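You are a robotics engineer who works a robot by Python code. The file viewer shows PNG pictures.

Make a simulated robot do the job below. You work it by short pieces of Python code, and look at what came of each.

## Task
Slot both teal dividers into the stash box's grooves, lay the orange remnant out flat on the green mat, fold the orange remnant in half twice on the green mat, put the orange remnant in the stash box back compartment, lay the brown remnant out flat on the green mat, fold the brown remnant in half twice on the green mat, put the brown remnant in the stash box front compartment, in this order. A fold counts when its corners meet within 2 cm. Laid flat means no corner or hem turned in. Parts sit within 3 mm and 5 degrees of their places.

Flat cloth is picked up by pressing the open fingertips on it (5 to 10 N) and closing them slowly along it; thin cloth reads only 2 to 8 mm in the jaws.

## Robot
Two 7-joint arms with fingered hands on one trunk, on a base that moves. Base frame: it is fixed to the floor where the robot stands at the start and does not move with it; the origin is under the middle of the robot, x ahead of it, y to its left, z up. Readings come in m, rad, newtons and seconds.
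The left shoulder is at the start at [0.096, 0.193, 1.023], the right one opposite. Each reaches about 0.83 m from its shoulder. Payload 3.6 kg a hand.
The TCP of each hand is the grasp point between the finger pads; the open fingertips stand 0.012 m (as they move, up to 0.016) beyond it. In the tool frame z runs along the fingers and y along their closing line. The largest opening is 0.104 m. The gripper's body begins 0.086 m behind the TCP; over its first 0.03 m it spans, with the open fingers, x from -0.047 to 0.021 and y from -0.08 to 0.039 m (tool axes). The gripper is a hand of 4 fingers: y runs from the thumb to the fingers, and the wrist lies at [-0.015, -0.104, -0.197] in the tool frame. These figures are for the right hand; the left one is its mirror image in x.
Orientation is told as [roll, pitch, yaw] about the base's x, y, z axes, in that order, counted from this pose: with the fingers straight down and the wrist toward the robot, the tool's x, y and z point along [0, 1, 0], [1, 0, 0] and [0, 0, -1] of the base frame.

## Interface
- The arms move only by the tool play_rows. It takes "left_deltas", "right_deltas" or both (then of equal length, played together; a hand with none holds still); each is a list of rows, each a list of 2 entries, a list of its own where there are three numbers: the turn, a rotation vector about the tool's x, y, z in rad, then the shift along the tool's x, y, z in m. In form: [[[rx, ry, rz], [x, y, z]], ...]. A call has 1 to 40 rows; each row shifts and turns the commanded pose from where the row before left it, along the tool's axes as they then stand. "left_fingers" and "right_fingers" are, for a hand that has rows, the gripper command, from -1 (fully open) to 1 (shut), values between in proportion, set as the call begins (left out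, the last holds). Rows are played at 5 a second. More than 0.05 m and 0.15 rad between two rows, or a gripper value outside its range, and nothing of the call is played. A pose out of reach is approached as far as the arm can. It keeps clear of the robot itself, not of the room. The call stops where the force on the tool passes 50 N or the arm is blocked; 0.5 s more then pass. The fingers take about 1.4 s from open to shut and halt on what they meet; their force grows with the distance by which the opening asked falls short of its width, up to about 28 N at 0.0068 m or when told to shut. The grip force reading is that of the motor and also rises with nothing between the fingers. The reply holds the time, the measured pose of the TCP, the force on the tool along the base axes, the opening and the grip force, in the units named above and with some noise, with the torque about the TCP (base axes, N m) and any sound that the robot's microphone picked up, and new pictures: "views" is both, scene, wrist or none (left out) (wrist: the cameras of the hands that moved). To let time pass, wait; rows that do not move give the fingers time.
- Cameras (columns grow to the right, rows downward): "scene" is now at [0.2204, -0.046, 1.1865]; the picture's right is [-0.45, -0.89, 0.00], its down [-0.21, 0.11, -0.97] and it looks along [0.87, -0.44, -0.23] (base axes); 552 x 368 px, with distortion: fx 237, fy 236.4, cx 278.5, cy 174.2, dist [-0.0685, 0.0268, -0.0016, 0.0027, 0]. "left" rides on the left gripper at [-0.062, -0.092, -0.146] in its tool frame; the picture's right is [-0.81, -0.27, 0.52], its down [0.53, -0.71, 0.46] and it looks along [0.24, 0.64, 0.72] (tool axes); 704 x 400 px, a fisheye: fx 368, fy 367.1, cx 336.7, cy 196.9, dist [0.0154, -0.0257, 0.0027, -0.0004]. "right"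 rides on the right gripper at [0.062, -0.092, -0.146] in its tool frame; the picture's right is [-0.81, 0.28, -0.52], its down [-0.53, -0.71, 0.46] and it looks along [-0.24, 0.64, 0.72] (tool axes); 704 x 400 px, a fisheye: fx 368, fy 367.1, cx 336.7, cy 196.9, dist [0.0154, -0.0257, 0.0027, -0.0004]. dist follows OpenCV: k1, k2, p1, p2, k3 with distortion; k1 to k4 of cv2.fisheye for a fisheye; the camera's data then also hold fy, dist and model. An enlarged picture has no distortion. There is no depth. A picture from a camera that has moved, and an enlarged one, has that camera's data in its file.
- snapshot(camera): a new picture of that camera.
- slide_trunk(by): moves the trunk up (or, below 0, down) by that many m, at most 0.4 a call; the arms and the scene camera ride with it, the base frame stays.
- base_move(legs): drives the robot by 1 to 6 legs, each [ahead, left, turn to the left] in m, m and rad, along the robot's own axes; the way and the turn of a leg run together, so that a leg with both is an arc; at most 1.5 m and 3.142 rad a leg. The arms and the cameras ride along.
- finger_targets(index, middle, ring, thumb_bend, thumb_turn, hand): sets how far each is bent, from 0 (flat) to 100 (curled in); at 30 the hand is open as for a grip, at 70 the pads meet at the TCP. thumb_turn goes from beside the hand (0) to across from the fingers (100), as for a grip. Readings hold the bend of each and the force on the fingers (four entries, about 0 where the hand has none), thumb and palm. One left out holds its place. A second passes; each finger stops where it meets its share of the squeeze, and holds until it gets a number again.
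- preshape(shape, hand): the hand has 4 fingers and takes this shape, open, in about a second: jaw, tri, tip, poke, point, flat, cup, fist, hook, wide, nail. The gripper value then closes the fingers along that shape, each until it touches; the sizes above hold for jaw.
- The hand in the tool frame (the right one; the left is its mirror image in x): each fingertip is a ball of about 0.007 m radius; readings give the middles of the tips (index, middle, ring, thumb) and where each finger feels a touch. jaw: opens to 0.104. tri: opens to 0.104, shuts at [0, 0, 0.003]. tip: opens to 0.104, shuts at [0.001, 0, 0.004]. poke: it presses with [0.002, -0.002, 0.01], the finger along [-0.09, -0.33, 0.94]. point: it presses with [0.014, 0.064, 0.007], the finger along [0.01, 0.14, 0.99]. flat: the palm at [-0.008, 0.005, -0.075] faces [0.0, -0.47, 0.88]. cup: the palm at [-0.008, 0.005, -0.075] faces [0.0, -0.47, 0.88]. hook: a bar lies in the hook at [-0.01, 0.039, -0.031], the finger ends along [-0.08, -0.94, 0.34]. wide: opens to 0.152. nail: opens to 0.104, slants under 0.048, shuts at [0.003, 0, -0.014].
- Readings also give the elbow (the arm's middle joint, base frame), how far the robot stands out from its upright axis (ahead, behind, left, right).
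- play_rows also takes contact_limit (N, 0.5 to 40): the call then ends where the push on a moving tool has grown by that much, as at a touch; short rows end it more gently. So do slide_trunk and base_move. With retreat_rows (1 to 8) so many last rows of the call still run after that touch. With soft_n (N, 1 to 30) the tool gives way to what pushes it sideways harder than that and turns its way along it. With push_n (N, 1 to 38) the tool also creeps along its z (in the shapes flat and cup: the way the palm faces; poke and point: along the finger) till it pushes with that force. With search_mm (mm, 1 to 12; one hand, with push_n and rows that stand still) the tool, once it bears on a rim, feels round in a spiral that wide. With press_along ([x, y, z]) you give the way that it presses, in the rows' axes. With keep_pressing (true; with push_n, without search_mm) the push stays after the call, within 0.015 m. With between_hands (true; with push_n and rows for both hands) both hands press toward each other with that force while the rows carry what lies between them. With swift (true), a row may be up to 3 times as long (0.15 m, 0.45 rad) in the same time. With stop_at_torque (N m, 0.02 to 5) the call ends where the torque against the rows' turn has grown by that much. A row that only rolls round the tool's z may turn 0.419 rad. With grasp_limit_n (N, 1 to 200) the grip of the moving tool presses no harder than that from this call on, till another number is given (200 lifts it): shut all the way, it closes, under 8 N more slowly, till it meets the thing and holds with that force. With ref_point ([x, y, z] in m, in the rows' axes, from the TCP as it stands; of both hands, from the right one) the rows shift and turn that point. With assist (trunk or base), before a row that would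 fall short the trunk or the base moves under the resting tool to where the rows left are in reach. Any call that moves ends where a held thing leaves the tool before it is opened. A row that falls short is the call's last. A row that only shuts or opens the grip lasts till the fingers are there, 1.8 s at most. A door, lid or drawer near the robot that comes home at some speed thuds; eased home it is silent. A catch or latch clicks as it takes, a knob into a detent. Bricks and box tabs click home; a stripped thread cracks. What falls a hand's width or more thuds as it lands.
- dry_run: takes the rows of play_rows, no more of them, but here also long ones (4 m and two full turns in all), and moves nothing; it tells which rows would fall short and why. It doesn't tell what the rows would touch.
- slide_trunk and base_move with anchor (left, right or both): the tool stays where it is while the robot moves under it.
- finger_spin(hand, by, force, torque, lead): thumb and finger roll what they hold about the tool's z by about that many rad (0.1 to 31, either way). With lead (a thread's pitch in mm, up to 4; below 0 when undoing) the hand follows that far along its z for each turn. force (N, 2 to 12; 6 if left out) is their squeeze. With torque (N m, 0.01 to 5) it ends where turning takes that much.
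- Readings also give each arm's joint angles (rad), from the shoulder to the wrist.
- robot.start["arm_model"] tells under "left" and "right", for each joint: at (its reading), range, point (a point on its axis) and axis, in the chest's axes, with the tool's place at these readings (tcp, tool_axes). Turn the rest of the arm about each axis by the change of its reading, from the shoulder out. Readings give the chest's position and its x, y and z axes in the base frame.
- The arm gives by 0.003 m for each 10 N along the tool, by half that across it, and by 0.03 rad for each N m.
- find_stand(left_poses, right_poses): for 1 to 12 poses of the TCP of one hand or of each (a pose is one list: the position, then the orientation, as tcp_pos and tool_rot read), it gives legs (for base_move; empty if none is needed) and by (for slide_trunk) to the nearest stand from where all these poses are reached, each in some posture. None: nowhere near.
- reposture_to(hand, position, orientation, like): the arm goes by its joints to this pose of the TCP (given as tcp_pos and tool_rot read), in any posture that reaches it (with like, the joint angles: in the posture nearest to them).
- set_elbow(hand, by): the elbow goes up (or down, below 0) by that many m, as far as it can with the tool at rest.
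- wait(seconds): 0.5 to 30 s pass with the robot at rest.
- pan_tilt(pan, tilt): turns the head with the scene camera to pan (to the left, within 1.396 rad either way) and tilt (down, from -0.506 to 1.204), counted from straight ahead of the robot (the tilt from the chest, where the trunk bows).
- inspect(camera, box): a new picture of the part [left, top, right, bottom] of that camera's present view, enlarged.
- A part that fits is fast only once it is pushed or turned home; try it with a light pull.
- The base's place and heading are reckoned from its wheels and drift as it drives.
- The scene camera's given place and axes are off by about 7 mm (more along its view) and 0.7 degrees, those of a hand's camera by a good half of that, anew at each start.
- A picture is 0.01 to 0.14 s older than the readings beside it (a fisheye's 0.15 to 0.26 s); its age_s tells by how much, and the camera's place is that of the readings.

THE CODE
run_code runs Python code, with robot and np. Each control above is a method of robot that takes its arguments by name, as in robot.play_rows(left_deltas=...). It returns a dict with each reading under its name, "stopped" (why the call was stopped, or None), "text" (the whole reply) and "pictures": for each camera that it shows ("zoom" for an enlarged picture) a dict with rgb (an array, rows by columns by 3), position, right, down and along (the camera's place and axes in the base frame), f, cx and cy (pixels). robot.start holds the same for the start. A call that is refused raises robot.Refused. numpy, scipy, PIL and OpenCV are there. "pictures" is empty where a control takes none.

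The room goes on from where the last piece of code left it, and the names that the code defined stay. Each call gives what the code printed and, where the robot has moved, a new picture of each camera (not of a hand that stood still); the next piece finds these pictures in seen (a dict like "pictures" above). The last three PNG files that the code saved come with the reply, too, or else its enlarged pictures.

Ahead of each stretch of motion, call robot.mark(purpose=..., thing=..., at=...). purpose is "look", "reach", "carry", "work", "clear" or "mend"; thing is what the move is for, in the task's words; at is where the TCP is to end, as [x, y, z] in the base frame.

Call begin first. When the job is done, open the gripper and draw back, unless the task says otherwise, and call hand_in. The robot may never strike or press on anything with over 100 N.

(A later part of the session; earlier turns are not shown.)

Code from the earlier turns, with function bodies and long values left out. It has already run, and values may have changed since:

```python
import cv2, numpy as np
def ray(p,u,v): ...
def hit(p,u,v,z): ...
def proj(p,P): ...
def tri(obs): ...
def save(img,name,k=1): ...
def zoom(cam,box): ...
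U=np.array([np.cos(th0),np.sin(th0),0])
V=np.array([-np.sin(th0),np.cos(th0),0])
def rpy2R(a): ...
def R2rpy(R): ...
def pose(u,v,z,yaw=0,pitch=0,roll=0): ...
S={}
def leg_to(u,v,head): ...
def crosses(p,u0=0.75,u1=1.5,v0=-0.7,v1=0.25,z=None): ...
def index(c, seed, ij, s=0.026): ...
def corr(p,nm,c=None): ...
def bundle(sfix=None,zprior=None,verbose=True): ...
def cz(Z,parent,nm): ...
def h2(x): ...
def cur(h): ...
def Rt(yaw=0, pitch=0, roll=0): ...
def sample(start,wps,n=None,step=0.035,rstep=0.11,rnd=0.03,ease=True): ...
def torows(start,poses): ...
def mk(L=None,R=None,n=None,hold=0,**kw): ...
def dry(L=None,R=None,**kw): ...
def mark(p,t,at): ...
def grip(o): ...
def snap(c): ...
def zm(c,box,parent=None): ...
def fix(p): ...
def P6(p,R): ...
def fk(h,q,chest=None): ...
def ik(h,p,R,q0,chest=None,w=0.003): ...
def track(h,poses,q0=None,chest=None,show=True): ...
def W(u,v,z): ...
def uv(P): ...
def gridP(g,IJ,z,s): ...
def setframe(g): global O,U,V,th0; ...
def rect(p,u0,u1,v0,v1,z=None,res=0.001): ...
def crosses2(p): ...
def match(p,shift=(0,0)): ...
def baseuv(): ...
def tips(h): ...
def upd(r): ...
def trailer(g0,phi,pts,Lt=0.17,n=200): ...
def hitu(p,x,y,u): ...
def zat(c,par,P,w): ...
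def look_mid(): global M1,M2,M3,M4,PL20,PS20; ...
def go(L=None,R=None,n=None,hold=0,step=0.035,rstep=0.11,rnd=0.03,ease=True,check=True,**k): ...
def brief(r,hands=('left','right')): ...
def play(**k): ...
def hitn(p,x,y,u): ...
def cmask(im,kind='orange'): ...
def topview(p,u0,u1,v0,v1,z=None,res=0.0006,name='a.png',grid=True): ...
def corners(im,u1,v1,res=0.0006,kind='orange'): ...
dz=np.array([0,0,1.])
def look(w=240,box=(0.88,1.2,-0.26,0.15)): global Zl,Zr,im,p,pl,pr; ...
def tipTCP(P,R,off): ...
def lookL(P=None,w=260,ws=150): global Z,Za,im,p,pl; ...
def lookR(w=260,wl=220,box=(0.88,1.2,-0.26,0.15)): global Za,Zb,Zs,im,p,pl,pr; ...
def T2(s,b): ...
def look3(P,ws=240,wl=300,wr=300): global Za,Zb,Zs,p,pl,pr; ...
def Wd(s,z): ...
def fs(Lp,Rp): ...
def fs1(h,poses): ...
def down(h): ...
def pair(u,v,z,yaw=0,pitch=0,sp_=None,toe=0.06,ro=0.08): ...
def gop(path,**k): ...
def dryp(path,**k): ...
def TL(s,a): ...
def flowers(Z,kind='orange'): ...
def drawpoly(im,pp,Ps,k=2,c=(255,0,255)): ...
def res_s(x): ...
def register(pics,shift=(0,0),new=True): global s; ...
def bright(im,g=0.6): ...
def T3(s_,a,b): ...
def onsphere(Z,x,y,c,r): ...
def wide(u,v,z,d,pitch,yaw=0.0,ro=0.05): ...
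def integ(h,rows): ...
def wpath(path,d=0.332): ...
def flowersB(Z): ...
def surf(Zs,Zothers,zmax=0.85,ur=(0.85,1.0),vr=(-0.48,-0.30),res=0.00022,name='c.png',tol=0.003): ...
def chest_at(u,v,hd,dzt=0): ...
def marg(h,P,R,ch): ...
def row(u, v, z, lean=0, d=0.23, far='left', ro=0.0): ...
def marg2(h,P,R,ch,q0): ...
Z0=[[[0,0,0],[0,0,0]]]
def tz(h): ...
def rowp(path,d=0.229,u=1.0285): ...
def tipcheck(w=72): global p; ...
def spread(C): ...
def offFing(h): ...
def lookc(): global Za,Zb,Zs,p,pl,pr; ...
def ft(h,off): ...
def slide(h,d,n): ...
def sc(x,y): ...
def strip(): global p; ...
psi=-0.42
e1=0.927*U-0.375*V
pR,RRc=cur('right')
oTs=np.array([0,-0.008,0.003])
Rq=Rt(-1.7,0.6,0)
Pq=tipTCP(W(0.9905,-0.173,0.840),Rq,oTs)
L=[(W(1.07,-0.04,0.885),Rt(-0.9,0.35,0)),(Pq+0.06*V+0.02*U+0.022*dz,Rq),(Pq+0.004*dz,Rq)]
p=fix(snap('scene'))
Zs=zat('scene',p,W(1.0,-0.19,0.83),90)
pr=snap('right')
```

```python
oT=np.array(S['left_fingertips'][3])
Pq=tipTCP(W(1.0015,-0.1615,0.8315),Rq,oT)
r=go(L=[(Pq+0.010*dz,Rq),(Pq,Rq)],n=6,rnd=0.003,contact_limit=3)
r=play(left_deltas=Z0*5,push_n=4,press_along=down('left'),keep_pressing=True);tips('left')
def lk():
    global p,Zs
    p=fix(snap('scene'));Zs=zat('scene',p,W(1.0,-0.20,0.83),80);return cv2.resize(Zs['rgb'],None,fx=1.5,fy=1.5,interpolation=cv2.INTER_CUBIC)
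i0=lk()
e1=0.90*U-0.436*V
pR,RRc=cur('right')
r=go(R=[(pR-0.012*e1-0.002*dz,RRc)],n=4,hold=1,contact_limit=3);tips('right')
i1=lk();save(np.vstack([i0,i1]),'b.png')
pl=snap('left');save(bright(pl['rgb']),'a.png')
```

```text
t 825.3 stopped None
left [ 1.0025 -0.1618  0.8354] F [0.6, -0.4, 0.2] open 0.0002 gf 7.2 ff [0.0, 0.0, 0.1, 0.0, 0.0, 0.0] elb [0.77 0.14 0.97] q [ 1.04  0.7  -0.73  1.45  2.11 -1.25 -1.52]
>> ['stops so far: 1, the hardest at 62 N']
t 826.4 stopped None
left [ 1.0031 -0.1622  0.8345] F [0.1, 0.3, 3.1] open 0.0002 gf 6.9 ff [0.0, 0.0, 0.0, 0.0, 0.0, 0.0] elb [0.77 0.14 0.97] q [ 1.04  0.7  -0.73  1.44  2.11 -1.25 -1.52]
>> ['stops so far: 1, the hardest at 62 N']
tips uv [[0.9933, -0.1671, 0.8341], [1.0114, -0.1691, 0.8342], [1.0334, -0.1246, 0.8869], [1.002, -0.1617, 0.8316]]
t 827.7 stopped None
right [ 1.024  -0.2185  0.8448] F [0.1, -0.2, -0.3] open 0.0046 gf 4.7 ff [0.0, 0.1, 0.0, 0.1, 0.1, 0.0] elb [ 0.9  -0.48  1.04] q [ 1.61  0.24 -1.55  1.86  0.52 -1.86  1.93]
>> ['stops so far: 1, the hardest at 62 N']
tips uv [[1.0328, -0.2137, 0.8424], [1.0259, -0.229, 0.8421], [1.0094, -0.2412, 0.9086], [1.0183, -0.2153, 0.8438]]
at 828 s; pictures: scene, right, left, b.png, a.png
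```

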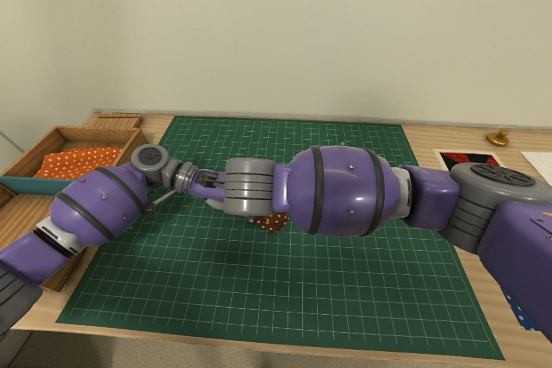

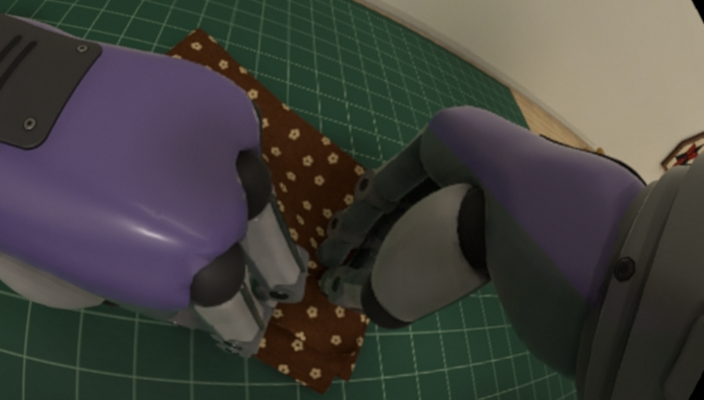

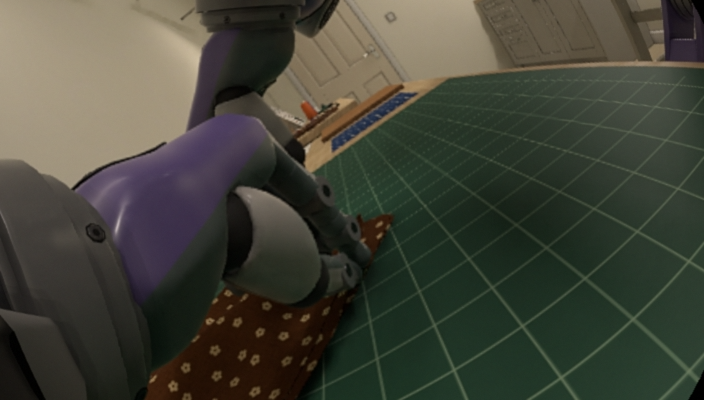

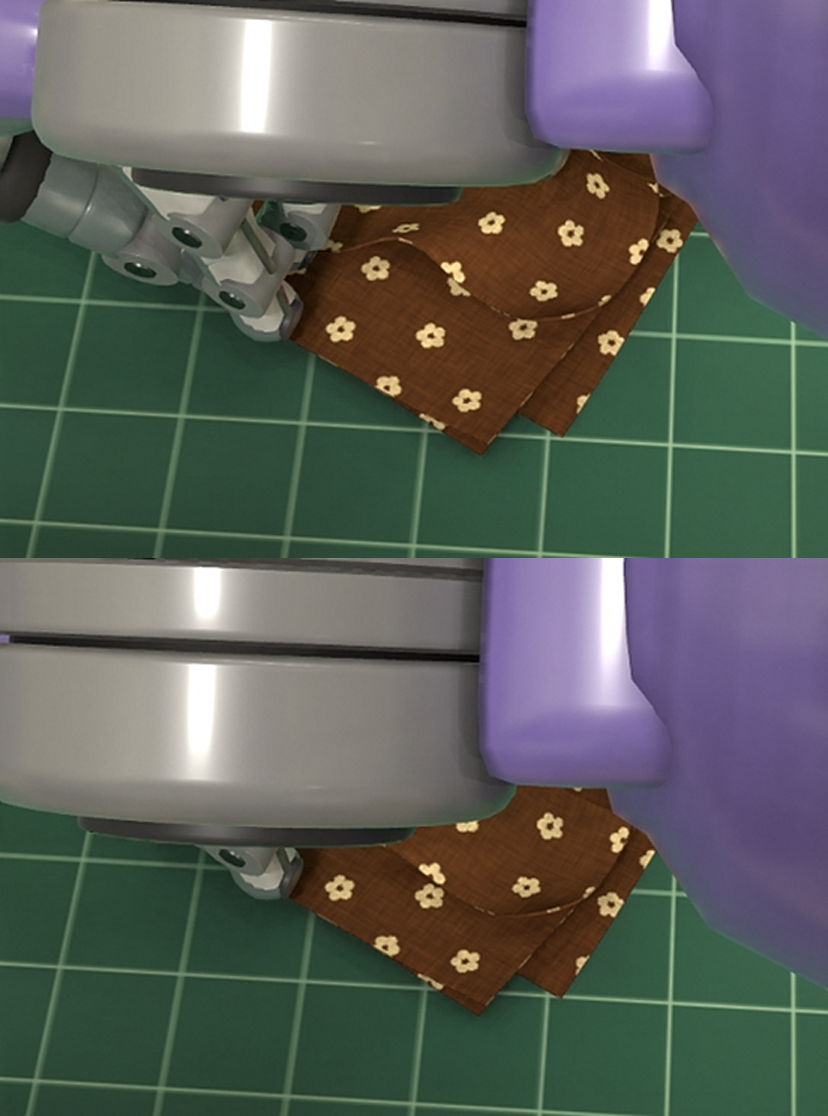

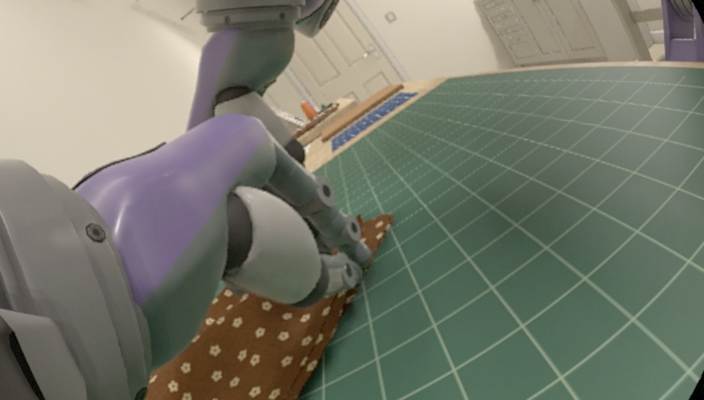

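```python
pR,RRc=cur('right');oF=offFing('right');f0=ft('right',oF);print(f0,S['right_bend'])
Rk2=Rt(psi,-0.18,0.03)
tg=W(*f0)-0.002*e1;tg[2]=0.8305
mark('mend','brown remnant',tipTCP(tg,Rk2,oF))
r=go(R=[(tipTCP(tg,Rk2,oF),Rk2)],n=5,contact_limit=3);tips('right')
i0=lk()
r=upd(robot.finger_targets(thumb_bend=54,hand='right'));brief(r,['right']);tips('right')
i1=lk();save(np.vstack([i0,i1]),'b.png')
pr=snap('right');Zb=zat('right',pr,W(1.02,-0.22,0.83),260);save(bright(Zb['rgb']),'a.png')
```

```text
[ 1.0293 -0.2213  0.8423] [70.0, 71.0, 100.0, 68.0, 100.0]
t 829.0 stopped stopped in row 4 (right hand): the force on the tool changed by as much as was asked; the commanded pose now lies on the row's line, as far along as the tool got
right [ 1.0237 -0.2198  0.84  ] F [0.6, -0.5, 2.2] open 0.0047 gf 4.7 ff [0.0, 0.0, 0.0, 0.1, 0.0, 0.0] elb [ 0.9  -0.49  1.04] q [ 1.61  0.27 -1.5   1.83  0.61 -1.8   1.9 ]
>> ['stops so far: 1, the hardest at 62 N']
tips uv [[1.0323, -0.2148, 0.8371], [1.0254, -0.2301, 0.8367], [1.0147, -0.2453, 0.9038], [1.018, -0.2165, 0.8396]]
t 830.3 stopped None
right [ 1.0226 -0.219   0.84  ] F [-0.3, 0.1, -0.5] open 0.0163 gf 0.1 ff [0.0, 0.0, 0.1, 0.0, 0.1, 0.0] elb [ 0.9  -0.49  1.04] q [ 1.61  0.27 -1.49  1.83  0.63 -1.79  1.89]
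tips uv [[1.0298, -0.2142, 0.8362], [1.023, -0.229, 0.8367], [1.0148, -0.2451, 0.9037], [0.9988, -0.2101, 0.8389]]
at 830 s; pictures: scene, right, b.png, a.png
```

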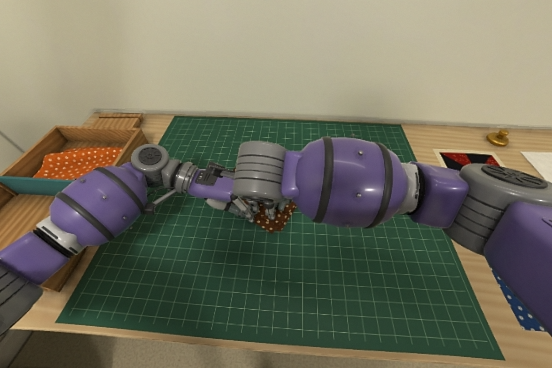

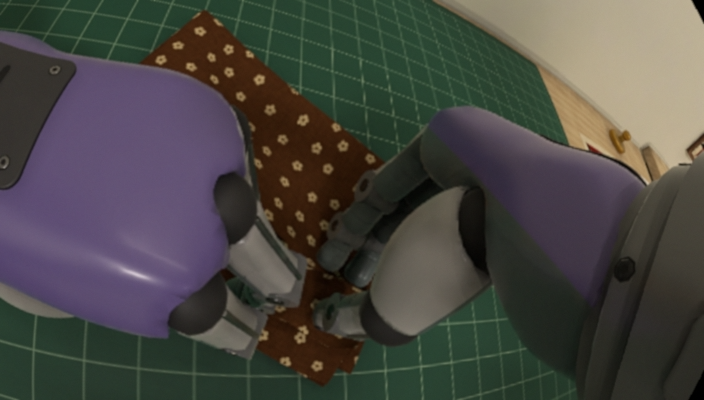

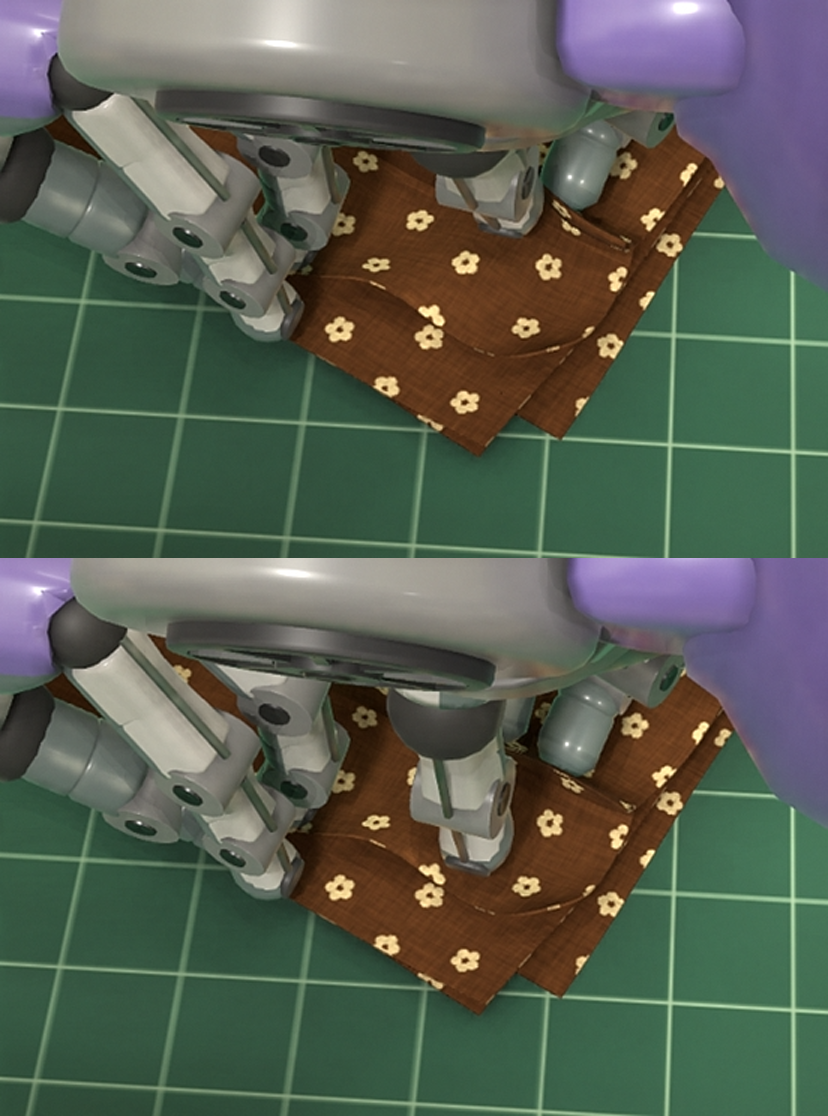

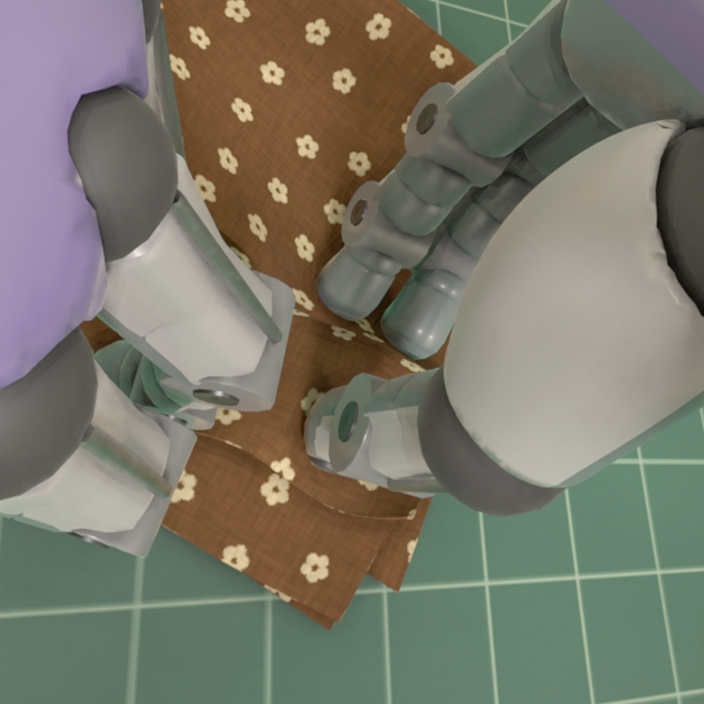

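```python
pL,RLc=cur('left')
L=[(pL+0.008*dz+0.004*V,RLc),(pL+0.05*V+0.02*dz+0.01*U,RLc),(W(1.08,-0.05,0.885),Rt(-0.9,0.15,-0.05))]
mark('clear','brown remnant',L[-1][0])
r=go(L=L,rnd=0.006,left_fingers=None) if False else go(L=L,rnd=0.006)
look3(W(1.015,-0.215,0.83),ws=80,wl=130,wr=220);tips('right')
p=fix(snap('scene'));im=topview(p,0.94,1.12,-0.30,-0.02,name='top.png',res=0.00025,z=0.826)
```

```text
t 833.3 stopped None
left [ 1.0796 -0.0505  0.8801] F [-0.5, -0.1, -0.7] open 0.0002 gf 7.1 ff [0.0, 0.0, 0.0, 0.0, 0.0, 0.0] elb [0.76 0.2  1.05] q [ 1.22  1.01 -0.82  1.76  1.53 -0.91 -0.44]
>> ['stops so far: 1, the hardest at 62 N']
tips uv [[1.0301, -0.2144, 0.8364], [1.0232, -0.2292, 0.8369], [1.0151, -0.2453, 0.9039], [0.9944, -0.2091, 0.84]]
at 833 s; pictures: scene, right, left, a.png, b.png, top.png
```

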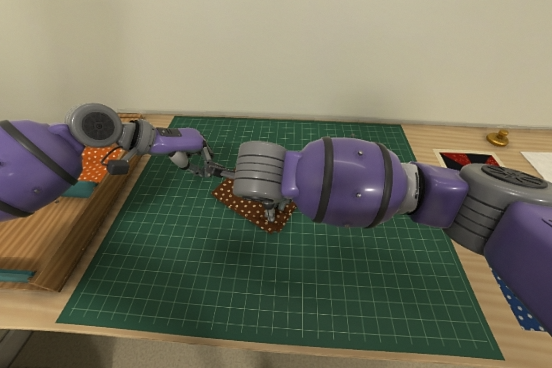

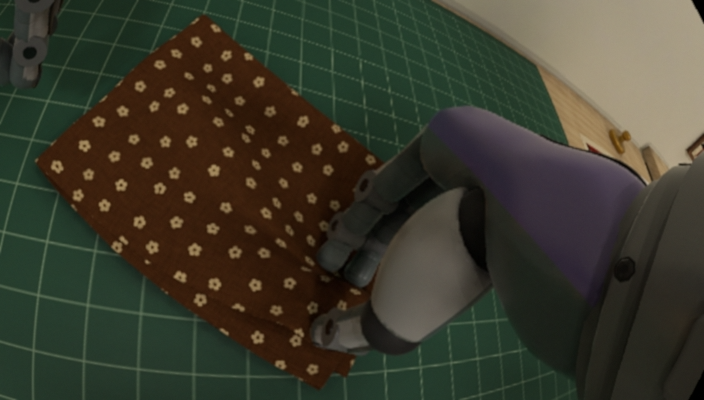

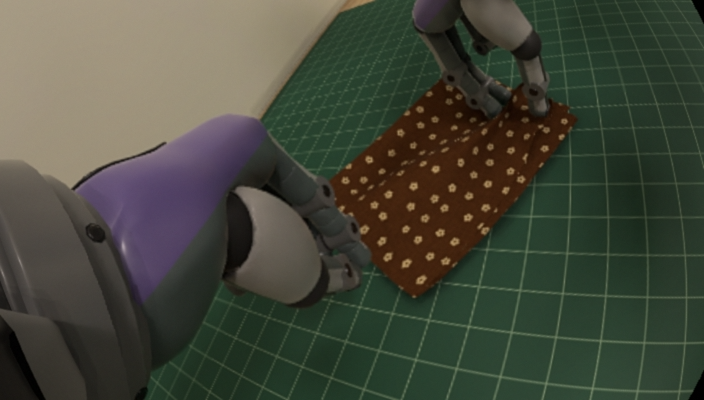

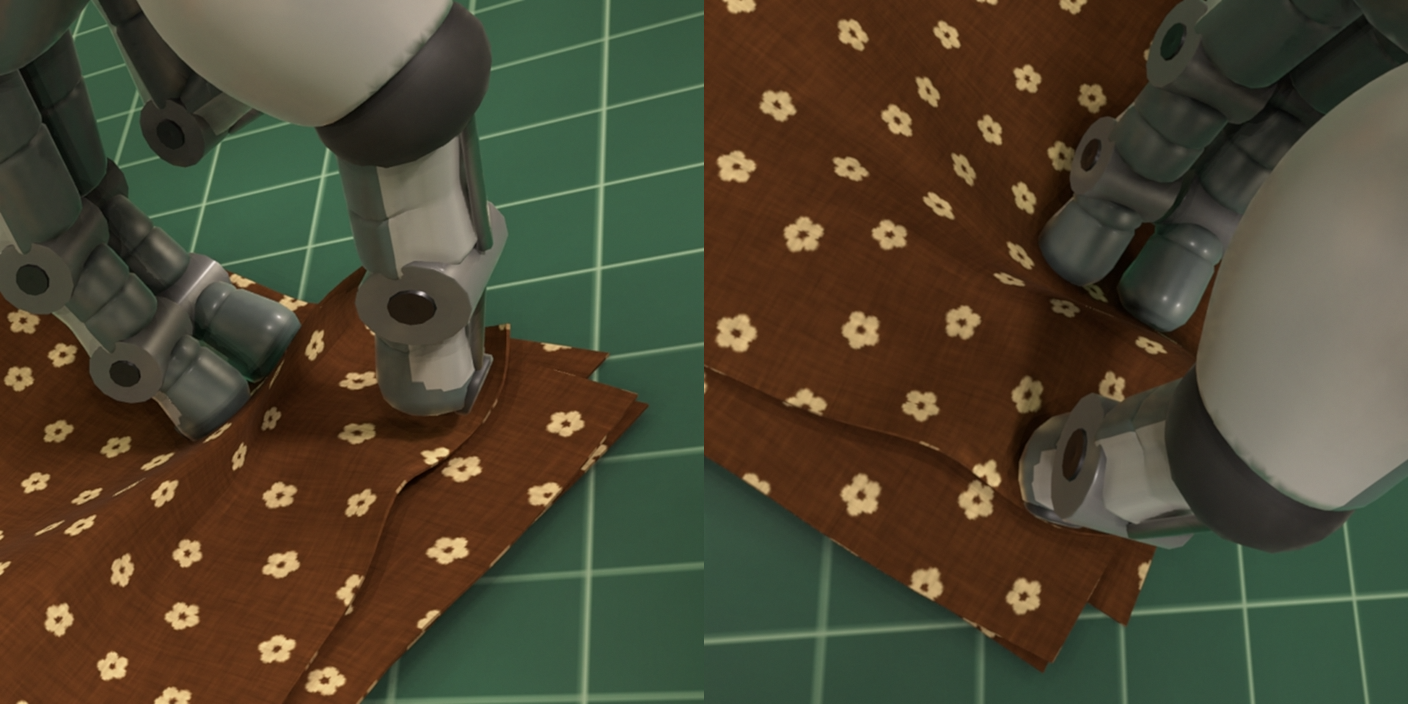

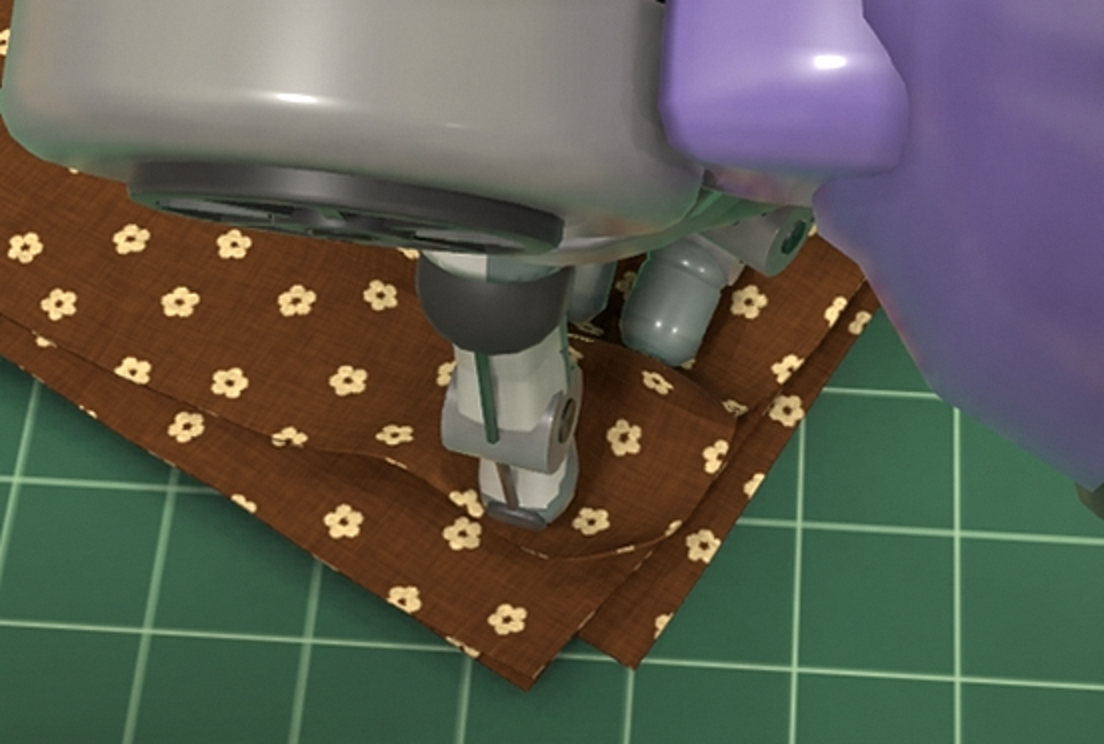

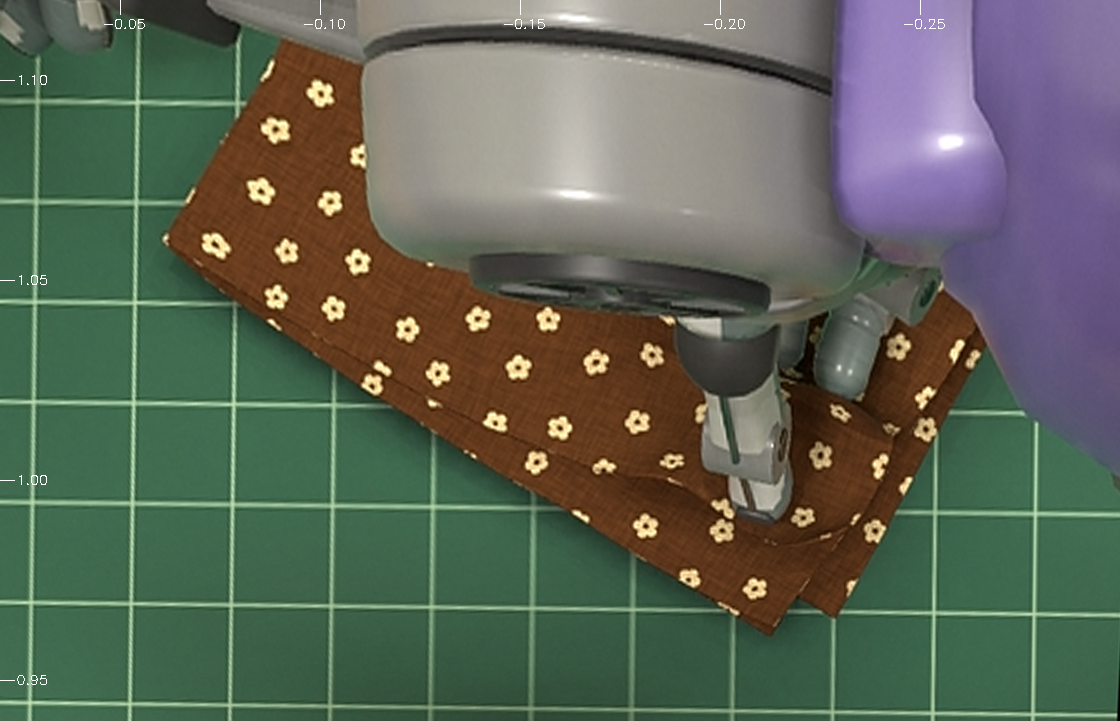

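```python
print(S['right_fingertips'],S['right_bend'])
oF=offFing('right');oT=np.array(S['right_fingertips'][3]);f0=ft('right',oF)
best=min(np.arange(-0.2,0.05,0.005),key=lambda a:abs((Rt(psi,a,0.0)@(oT-oF))[2]-0.0016));print(best)
Rk3=Rt(psi,best,0.0);tg=W(*f0)+0.004*e1;tg[2]=0.830
mark('mend','brown remnant',tipTCP(tg,Rk3,oF))
r=go(R=[(tipTCP(tg+0.005*dz,Rk3,oF),Rk3),(tipTCP(tg,Rk3,oF),Rk3)],n=5,rnd=0.001,contact_limit=4)
r=play(right_deltas=Z0*5,push_n=5);tips('right')
i0=lk()
r=upd(robot.finger_targets(thumb_bend=S['right_bend'][3]-8,hand='right'));brief(r,['right']);tips('right')
i1=lk();save(np.vstack([i0,i1]),'b.png')
pl=snap('left');Za=zat('left',pl,W(1.005,-0.215,0.83),130);save(bright(Za['rgb']),'a.png')
```

```text
[[0.0072, 0.0051, 0.0035], [-0.0091, 0.0049, 0.0025], [-0.025, -0.0037, -0.0645], [-0.0026, -0.0298, 0.0036]] [71.0, 71.0, 100.0, 56.0, 100.0]
-0.06499999999999989
t 834.8 stopped None
right [ 1.028  -0.2208  0.8328] F [0.8, 0.1, 2.9] open 0.0207 gf 0.1 ff [0.0, 0.1, 0.1, 0.0, 0.0, 0.1] elb [ 0.9  -0.48  1.05] q [ 1.61  0.25 -1.53  1.8   0.58 -1.8   1.88]
>> ['stops so far: 1, the hardest at 62 N']
t 836.1 stopped None
right [ 1.0278 -0.2209  0.8325] F [0.9, -1.4, 5.3] open 0.0204 gf 0.0 ff [0.0, 0.0, 0.1, 0.0, 0.1, 0.1] elb [ 0.9  -0.48  1.05] q [ 1.61  0.25 -1.53  1.8   0.58 -1.8   1.88]
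>> ['stops so far: 1, the hardest at 62 N']
tips uv [[1.0339, -0.2154, 0.8297], [1.0279, -0.2307, 0.8304], [1.018, -0.2441, 0.8971], [0.9994, -0.2111, 0.8308]]
t 837.1 stopped None
right [ 1.0279 -0.221   0.8324] F [0.5, -0.4, 5.3] open 0.0283 gf 0.1 ff [0.0, 0.0, 0.1, 0.0, 0.0, 0.0] elb [ 0.9  -0.48  1.04] q [ 1.61  0.25 -1.53  1.8   0.58 -1.8   1.89]
tips uv [[1.034, -0.2155, 0.8296], [1.0279, -0.2308, 0.8303], [1.018, -0.2441, 0.897], [0.9917, -0.2094, 0.8321]]
at 837 s; pictures: scene, right, b.png, a.png
```

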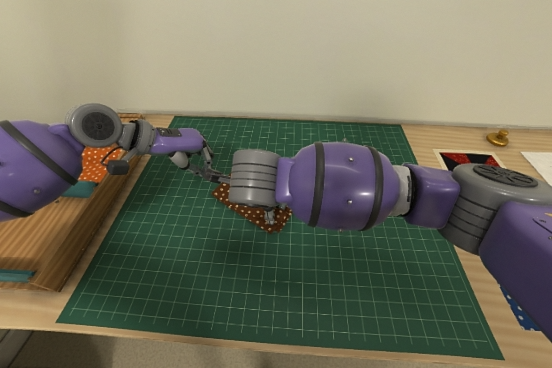

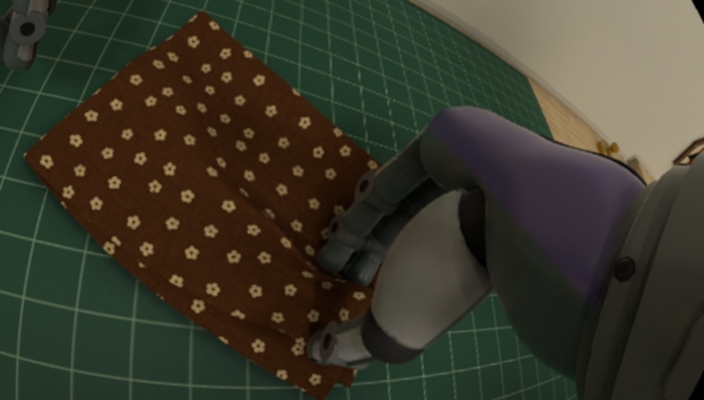

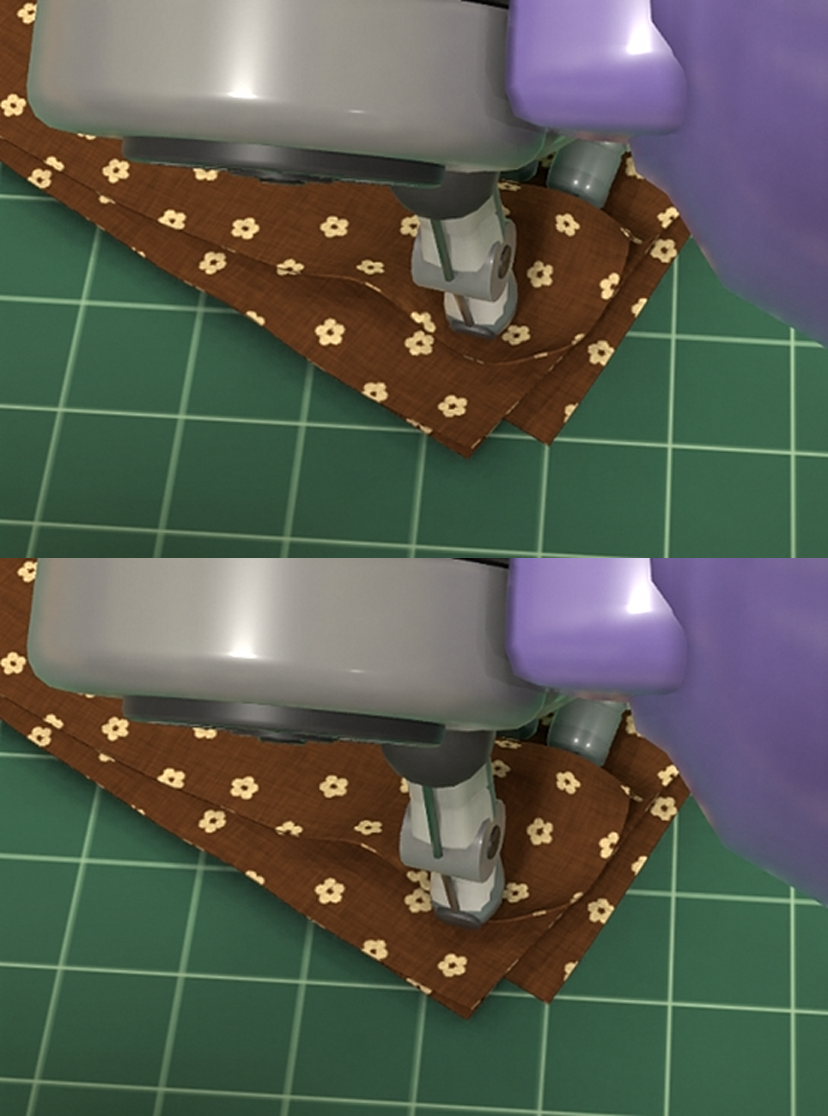

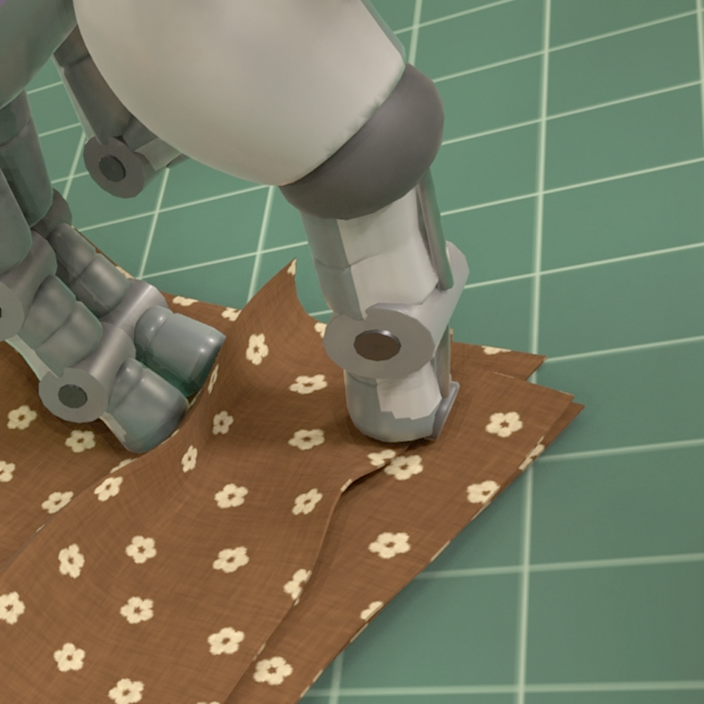

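```python
r=upd(robot.finger_targets(thumb_bend=57,hand='right'));tips('right')
oF=offFing('right');oT=np.array(S['right_fingertips'][3]);pR,RRc=cur('right')
dd=(RRc@(oT-oF));span=np.linalg.norm(dd[:2]);da=(dd[2]+0.0012)/span;print(dd[2],span,da)
r=play(right_deltas=[[[-da/3,0,0],[0,0,0]]]*3+Z0*2,ref_point=[float(x) for x in oF],push_n=6);tips('right')
i0=lk()
r=upd(robot.finger_targets(thumb_bend=47,hand='right'));brief(r,['right']);tips('right')
i1=lk();save(np.vstack([i0,i1]),'b.png')
pl=snap('left');Za=zat('left',pl,W(1.005,-0.215,0.83),130);save(bright(Za['rgb']),'a.png')
```

```text
tips uv [[1.0339, -0.2155, 0.8296], [1.0278, -0.2307, 0.8303], [1.0179, -0.2441, 0.897], [1.0014, -0.2117, 0.8308]]
0.0008138897356614544 0.0315529330411324 0.06382575379081709
t 839.4 stopped None
right [ 1.0272 -0.2203  0.8351] F [-0.4, 0.9, 7.1] open 0.0169 gf 0.2 ff [0.0, 0.1, 0.0, 0.0, 0.1, 0.0] elb [ 0.9  -0.48  1.04] q [ 1.61  0.24 -1.56  1.82  0.52 -1.84  1.92]
>> ['stops so far: 1, the hardest at 62 N']
tips uv [[1.0341, -0.2143, 0.8324], [1.0286, -0.2303, 0.8331], [1.0137, -0.2416, 0.8996], [1.0015, -0.2121, 0.8319]]
t 840.3 stopped None
right [ 1.0269 -0.2211  0.8343] F [1.6, -1.1, 5.4] open 0.0207 gf 0.0 ff [0.1, 0.0, 0.1, 0.0, 0.0, 0.1] elb [ 0.9  -0.48  1.04] q [ 1.61  0.24 -1.57  1.82  0.52 -1.84  1.92]
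tips uv [[1.0328, -0.2149, 0.8332], [1.027, -0.2311, 0.8322], [1.0132, -0.2422, 0.8988], [0.9984, -0.212, 0.8316]]
at 840 s; pictures: scene, right, b.png, a.png
```

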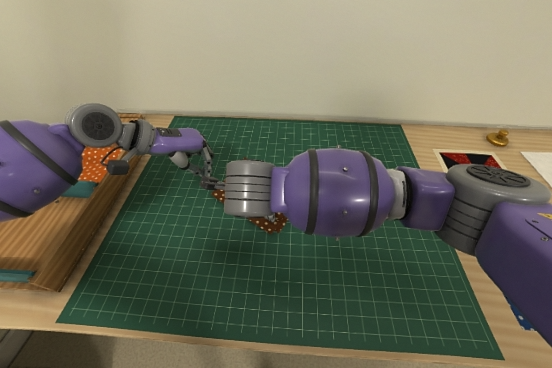

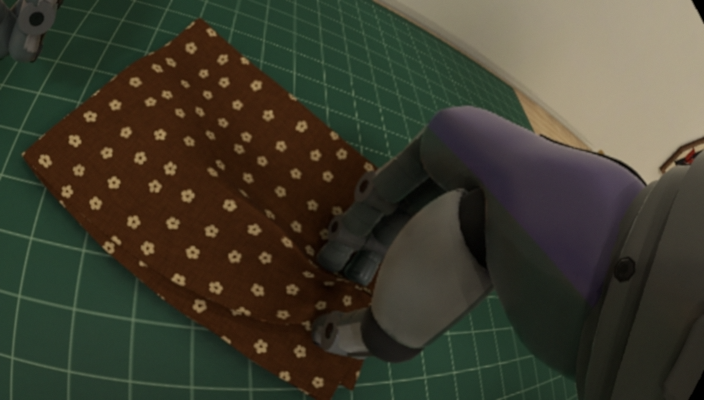

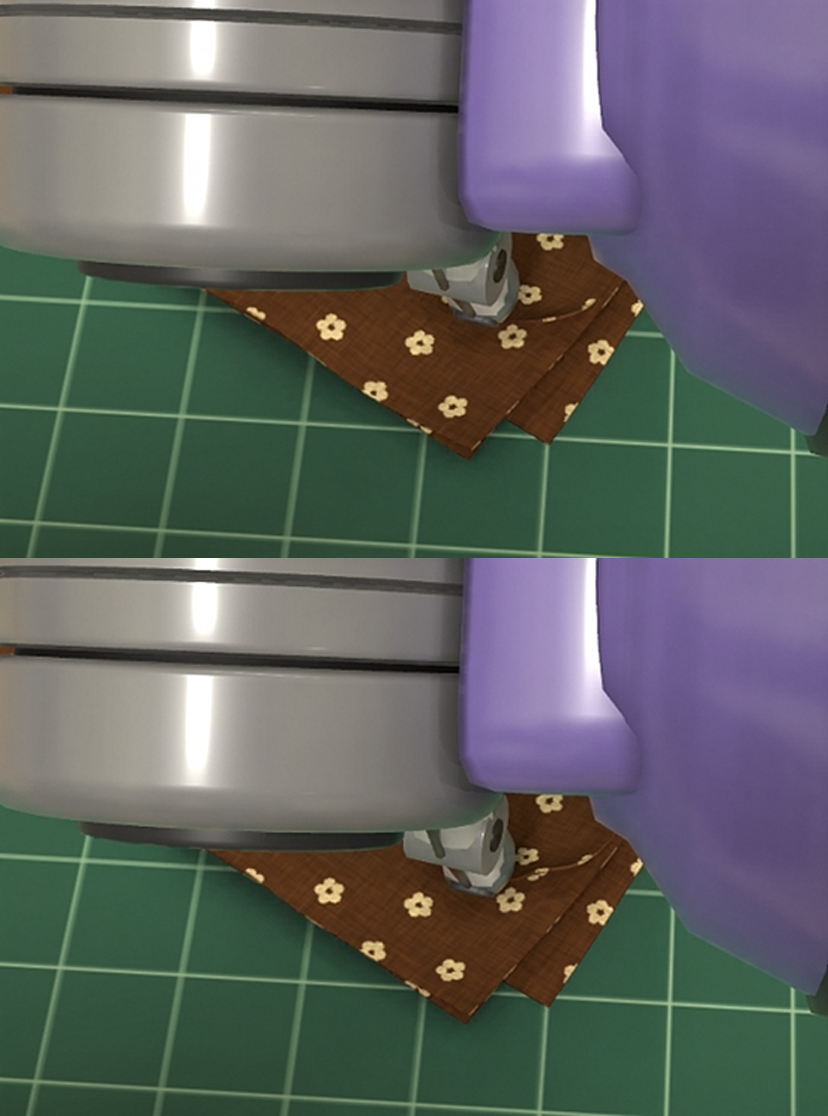

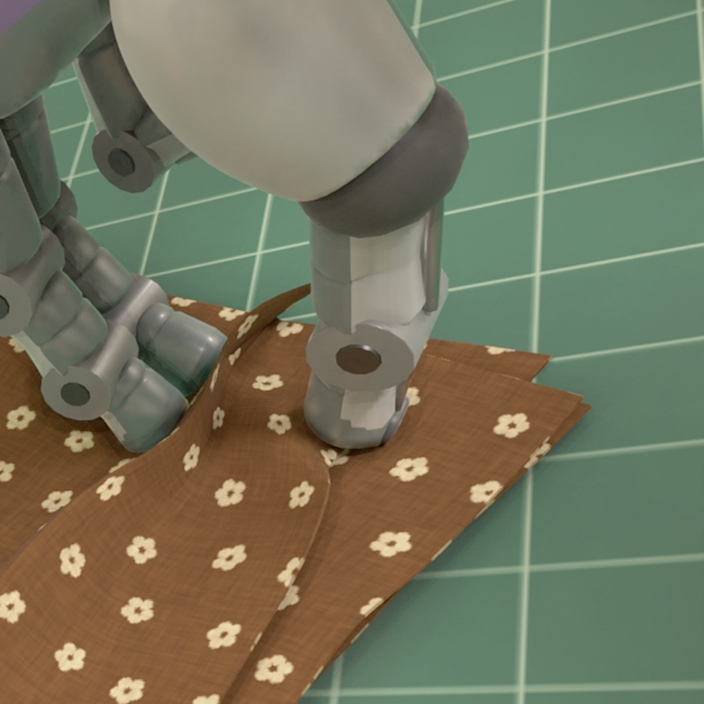

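```python
pR,RRc=cur('right')
Rs_=Rt(0.7,0.35,0)
mark('mend','brown remnant',W(1.0,-0.235,0.872))
Lh=(W(1.075,-0.17,0.872),Rt(-1.55,0.55,0))
r=go(R=[(pR+0.032*dz,RRc),(W(1.0,-0.245,0.875),Rs_)],rnd=0.006)
r=go(L=[Lh],R=[(W(1.0,-0.245,0.875),Rs_)],right_fingers=1,grasp_limit_n=7,hold=1);tips('left');tips('right')
look3(W(1.015,-0.215,0.83),ws=90,wl=200,wr=220)
p=fix(snap('scene'));im=topview(p,0.94,1.16,-0.32,-0.04,name='top.png',res=0.00025,z=0.826)
```

```text
t 841.2 stopped stopped in row 3 (right hand): the held thing left the tool; the commanded pose is now the measured one
right [ 1.0282 -0.2196  0.8502] F [-0.2, 0.1, 0.6] open 0.0267 gf 0.1 ff [0.1, 0.1, 0.0, 0.1, 0.1, 0.0] elb [ 0.9  -0.48  1.04] q [ 1.62  0.24 -1.53  1.84  0.54 -1.87  1.9 ]
>> ['stops so far: 1, the hardest at 62 N']
t 844.7 stopped None
left [ 1.0742 -0.1703  0.8735] F [0.2, 0.0, -0.7] open 0.0002 gf 7.4 ff [0.0, 0.0, 0.1, 0.0, 0.0, 0.1] elb [0.81 0.12 0.99] q [ 1.21  0.63 -0.74  1.35  2.02 -1.2  -1.34]
right [ 0.9998 -0.245   0.8753] F [1.1, 1.1, -0.4] open 0.0 gf 6.4 ff [0.1, 0.0, 0.0, 0.0, 0.0, 0.0] elb [ 0.85 -0.64  1.1 ] q [ 1.77  0.81 -1.83  2.27  0.11 -0.85  1.35]
>> ['stops so far: 1, the hardest at 62 N']
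tips uv [[1.0652, -0.1766, 0.8728], [1.0834, -0.1759, 0.8729], [1.0992, -0.1316, 0.9278], [1.0744, -0.1702, 0.8705]]
tips uv [[0.9975, -0.2362, 0.8725], [1.0076, -0.2503, 0.8734], [0.9956, -0.2808, 0.9363], [0.9968, -0.247, 0.8718]]
at 845 s; pictures: scene, right, left, a.png, b.png, top.png
```

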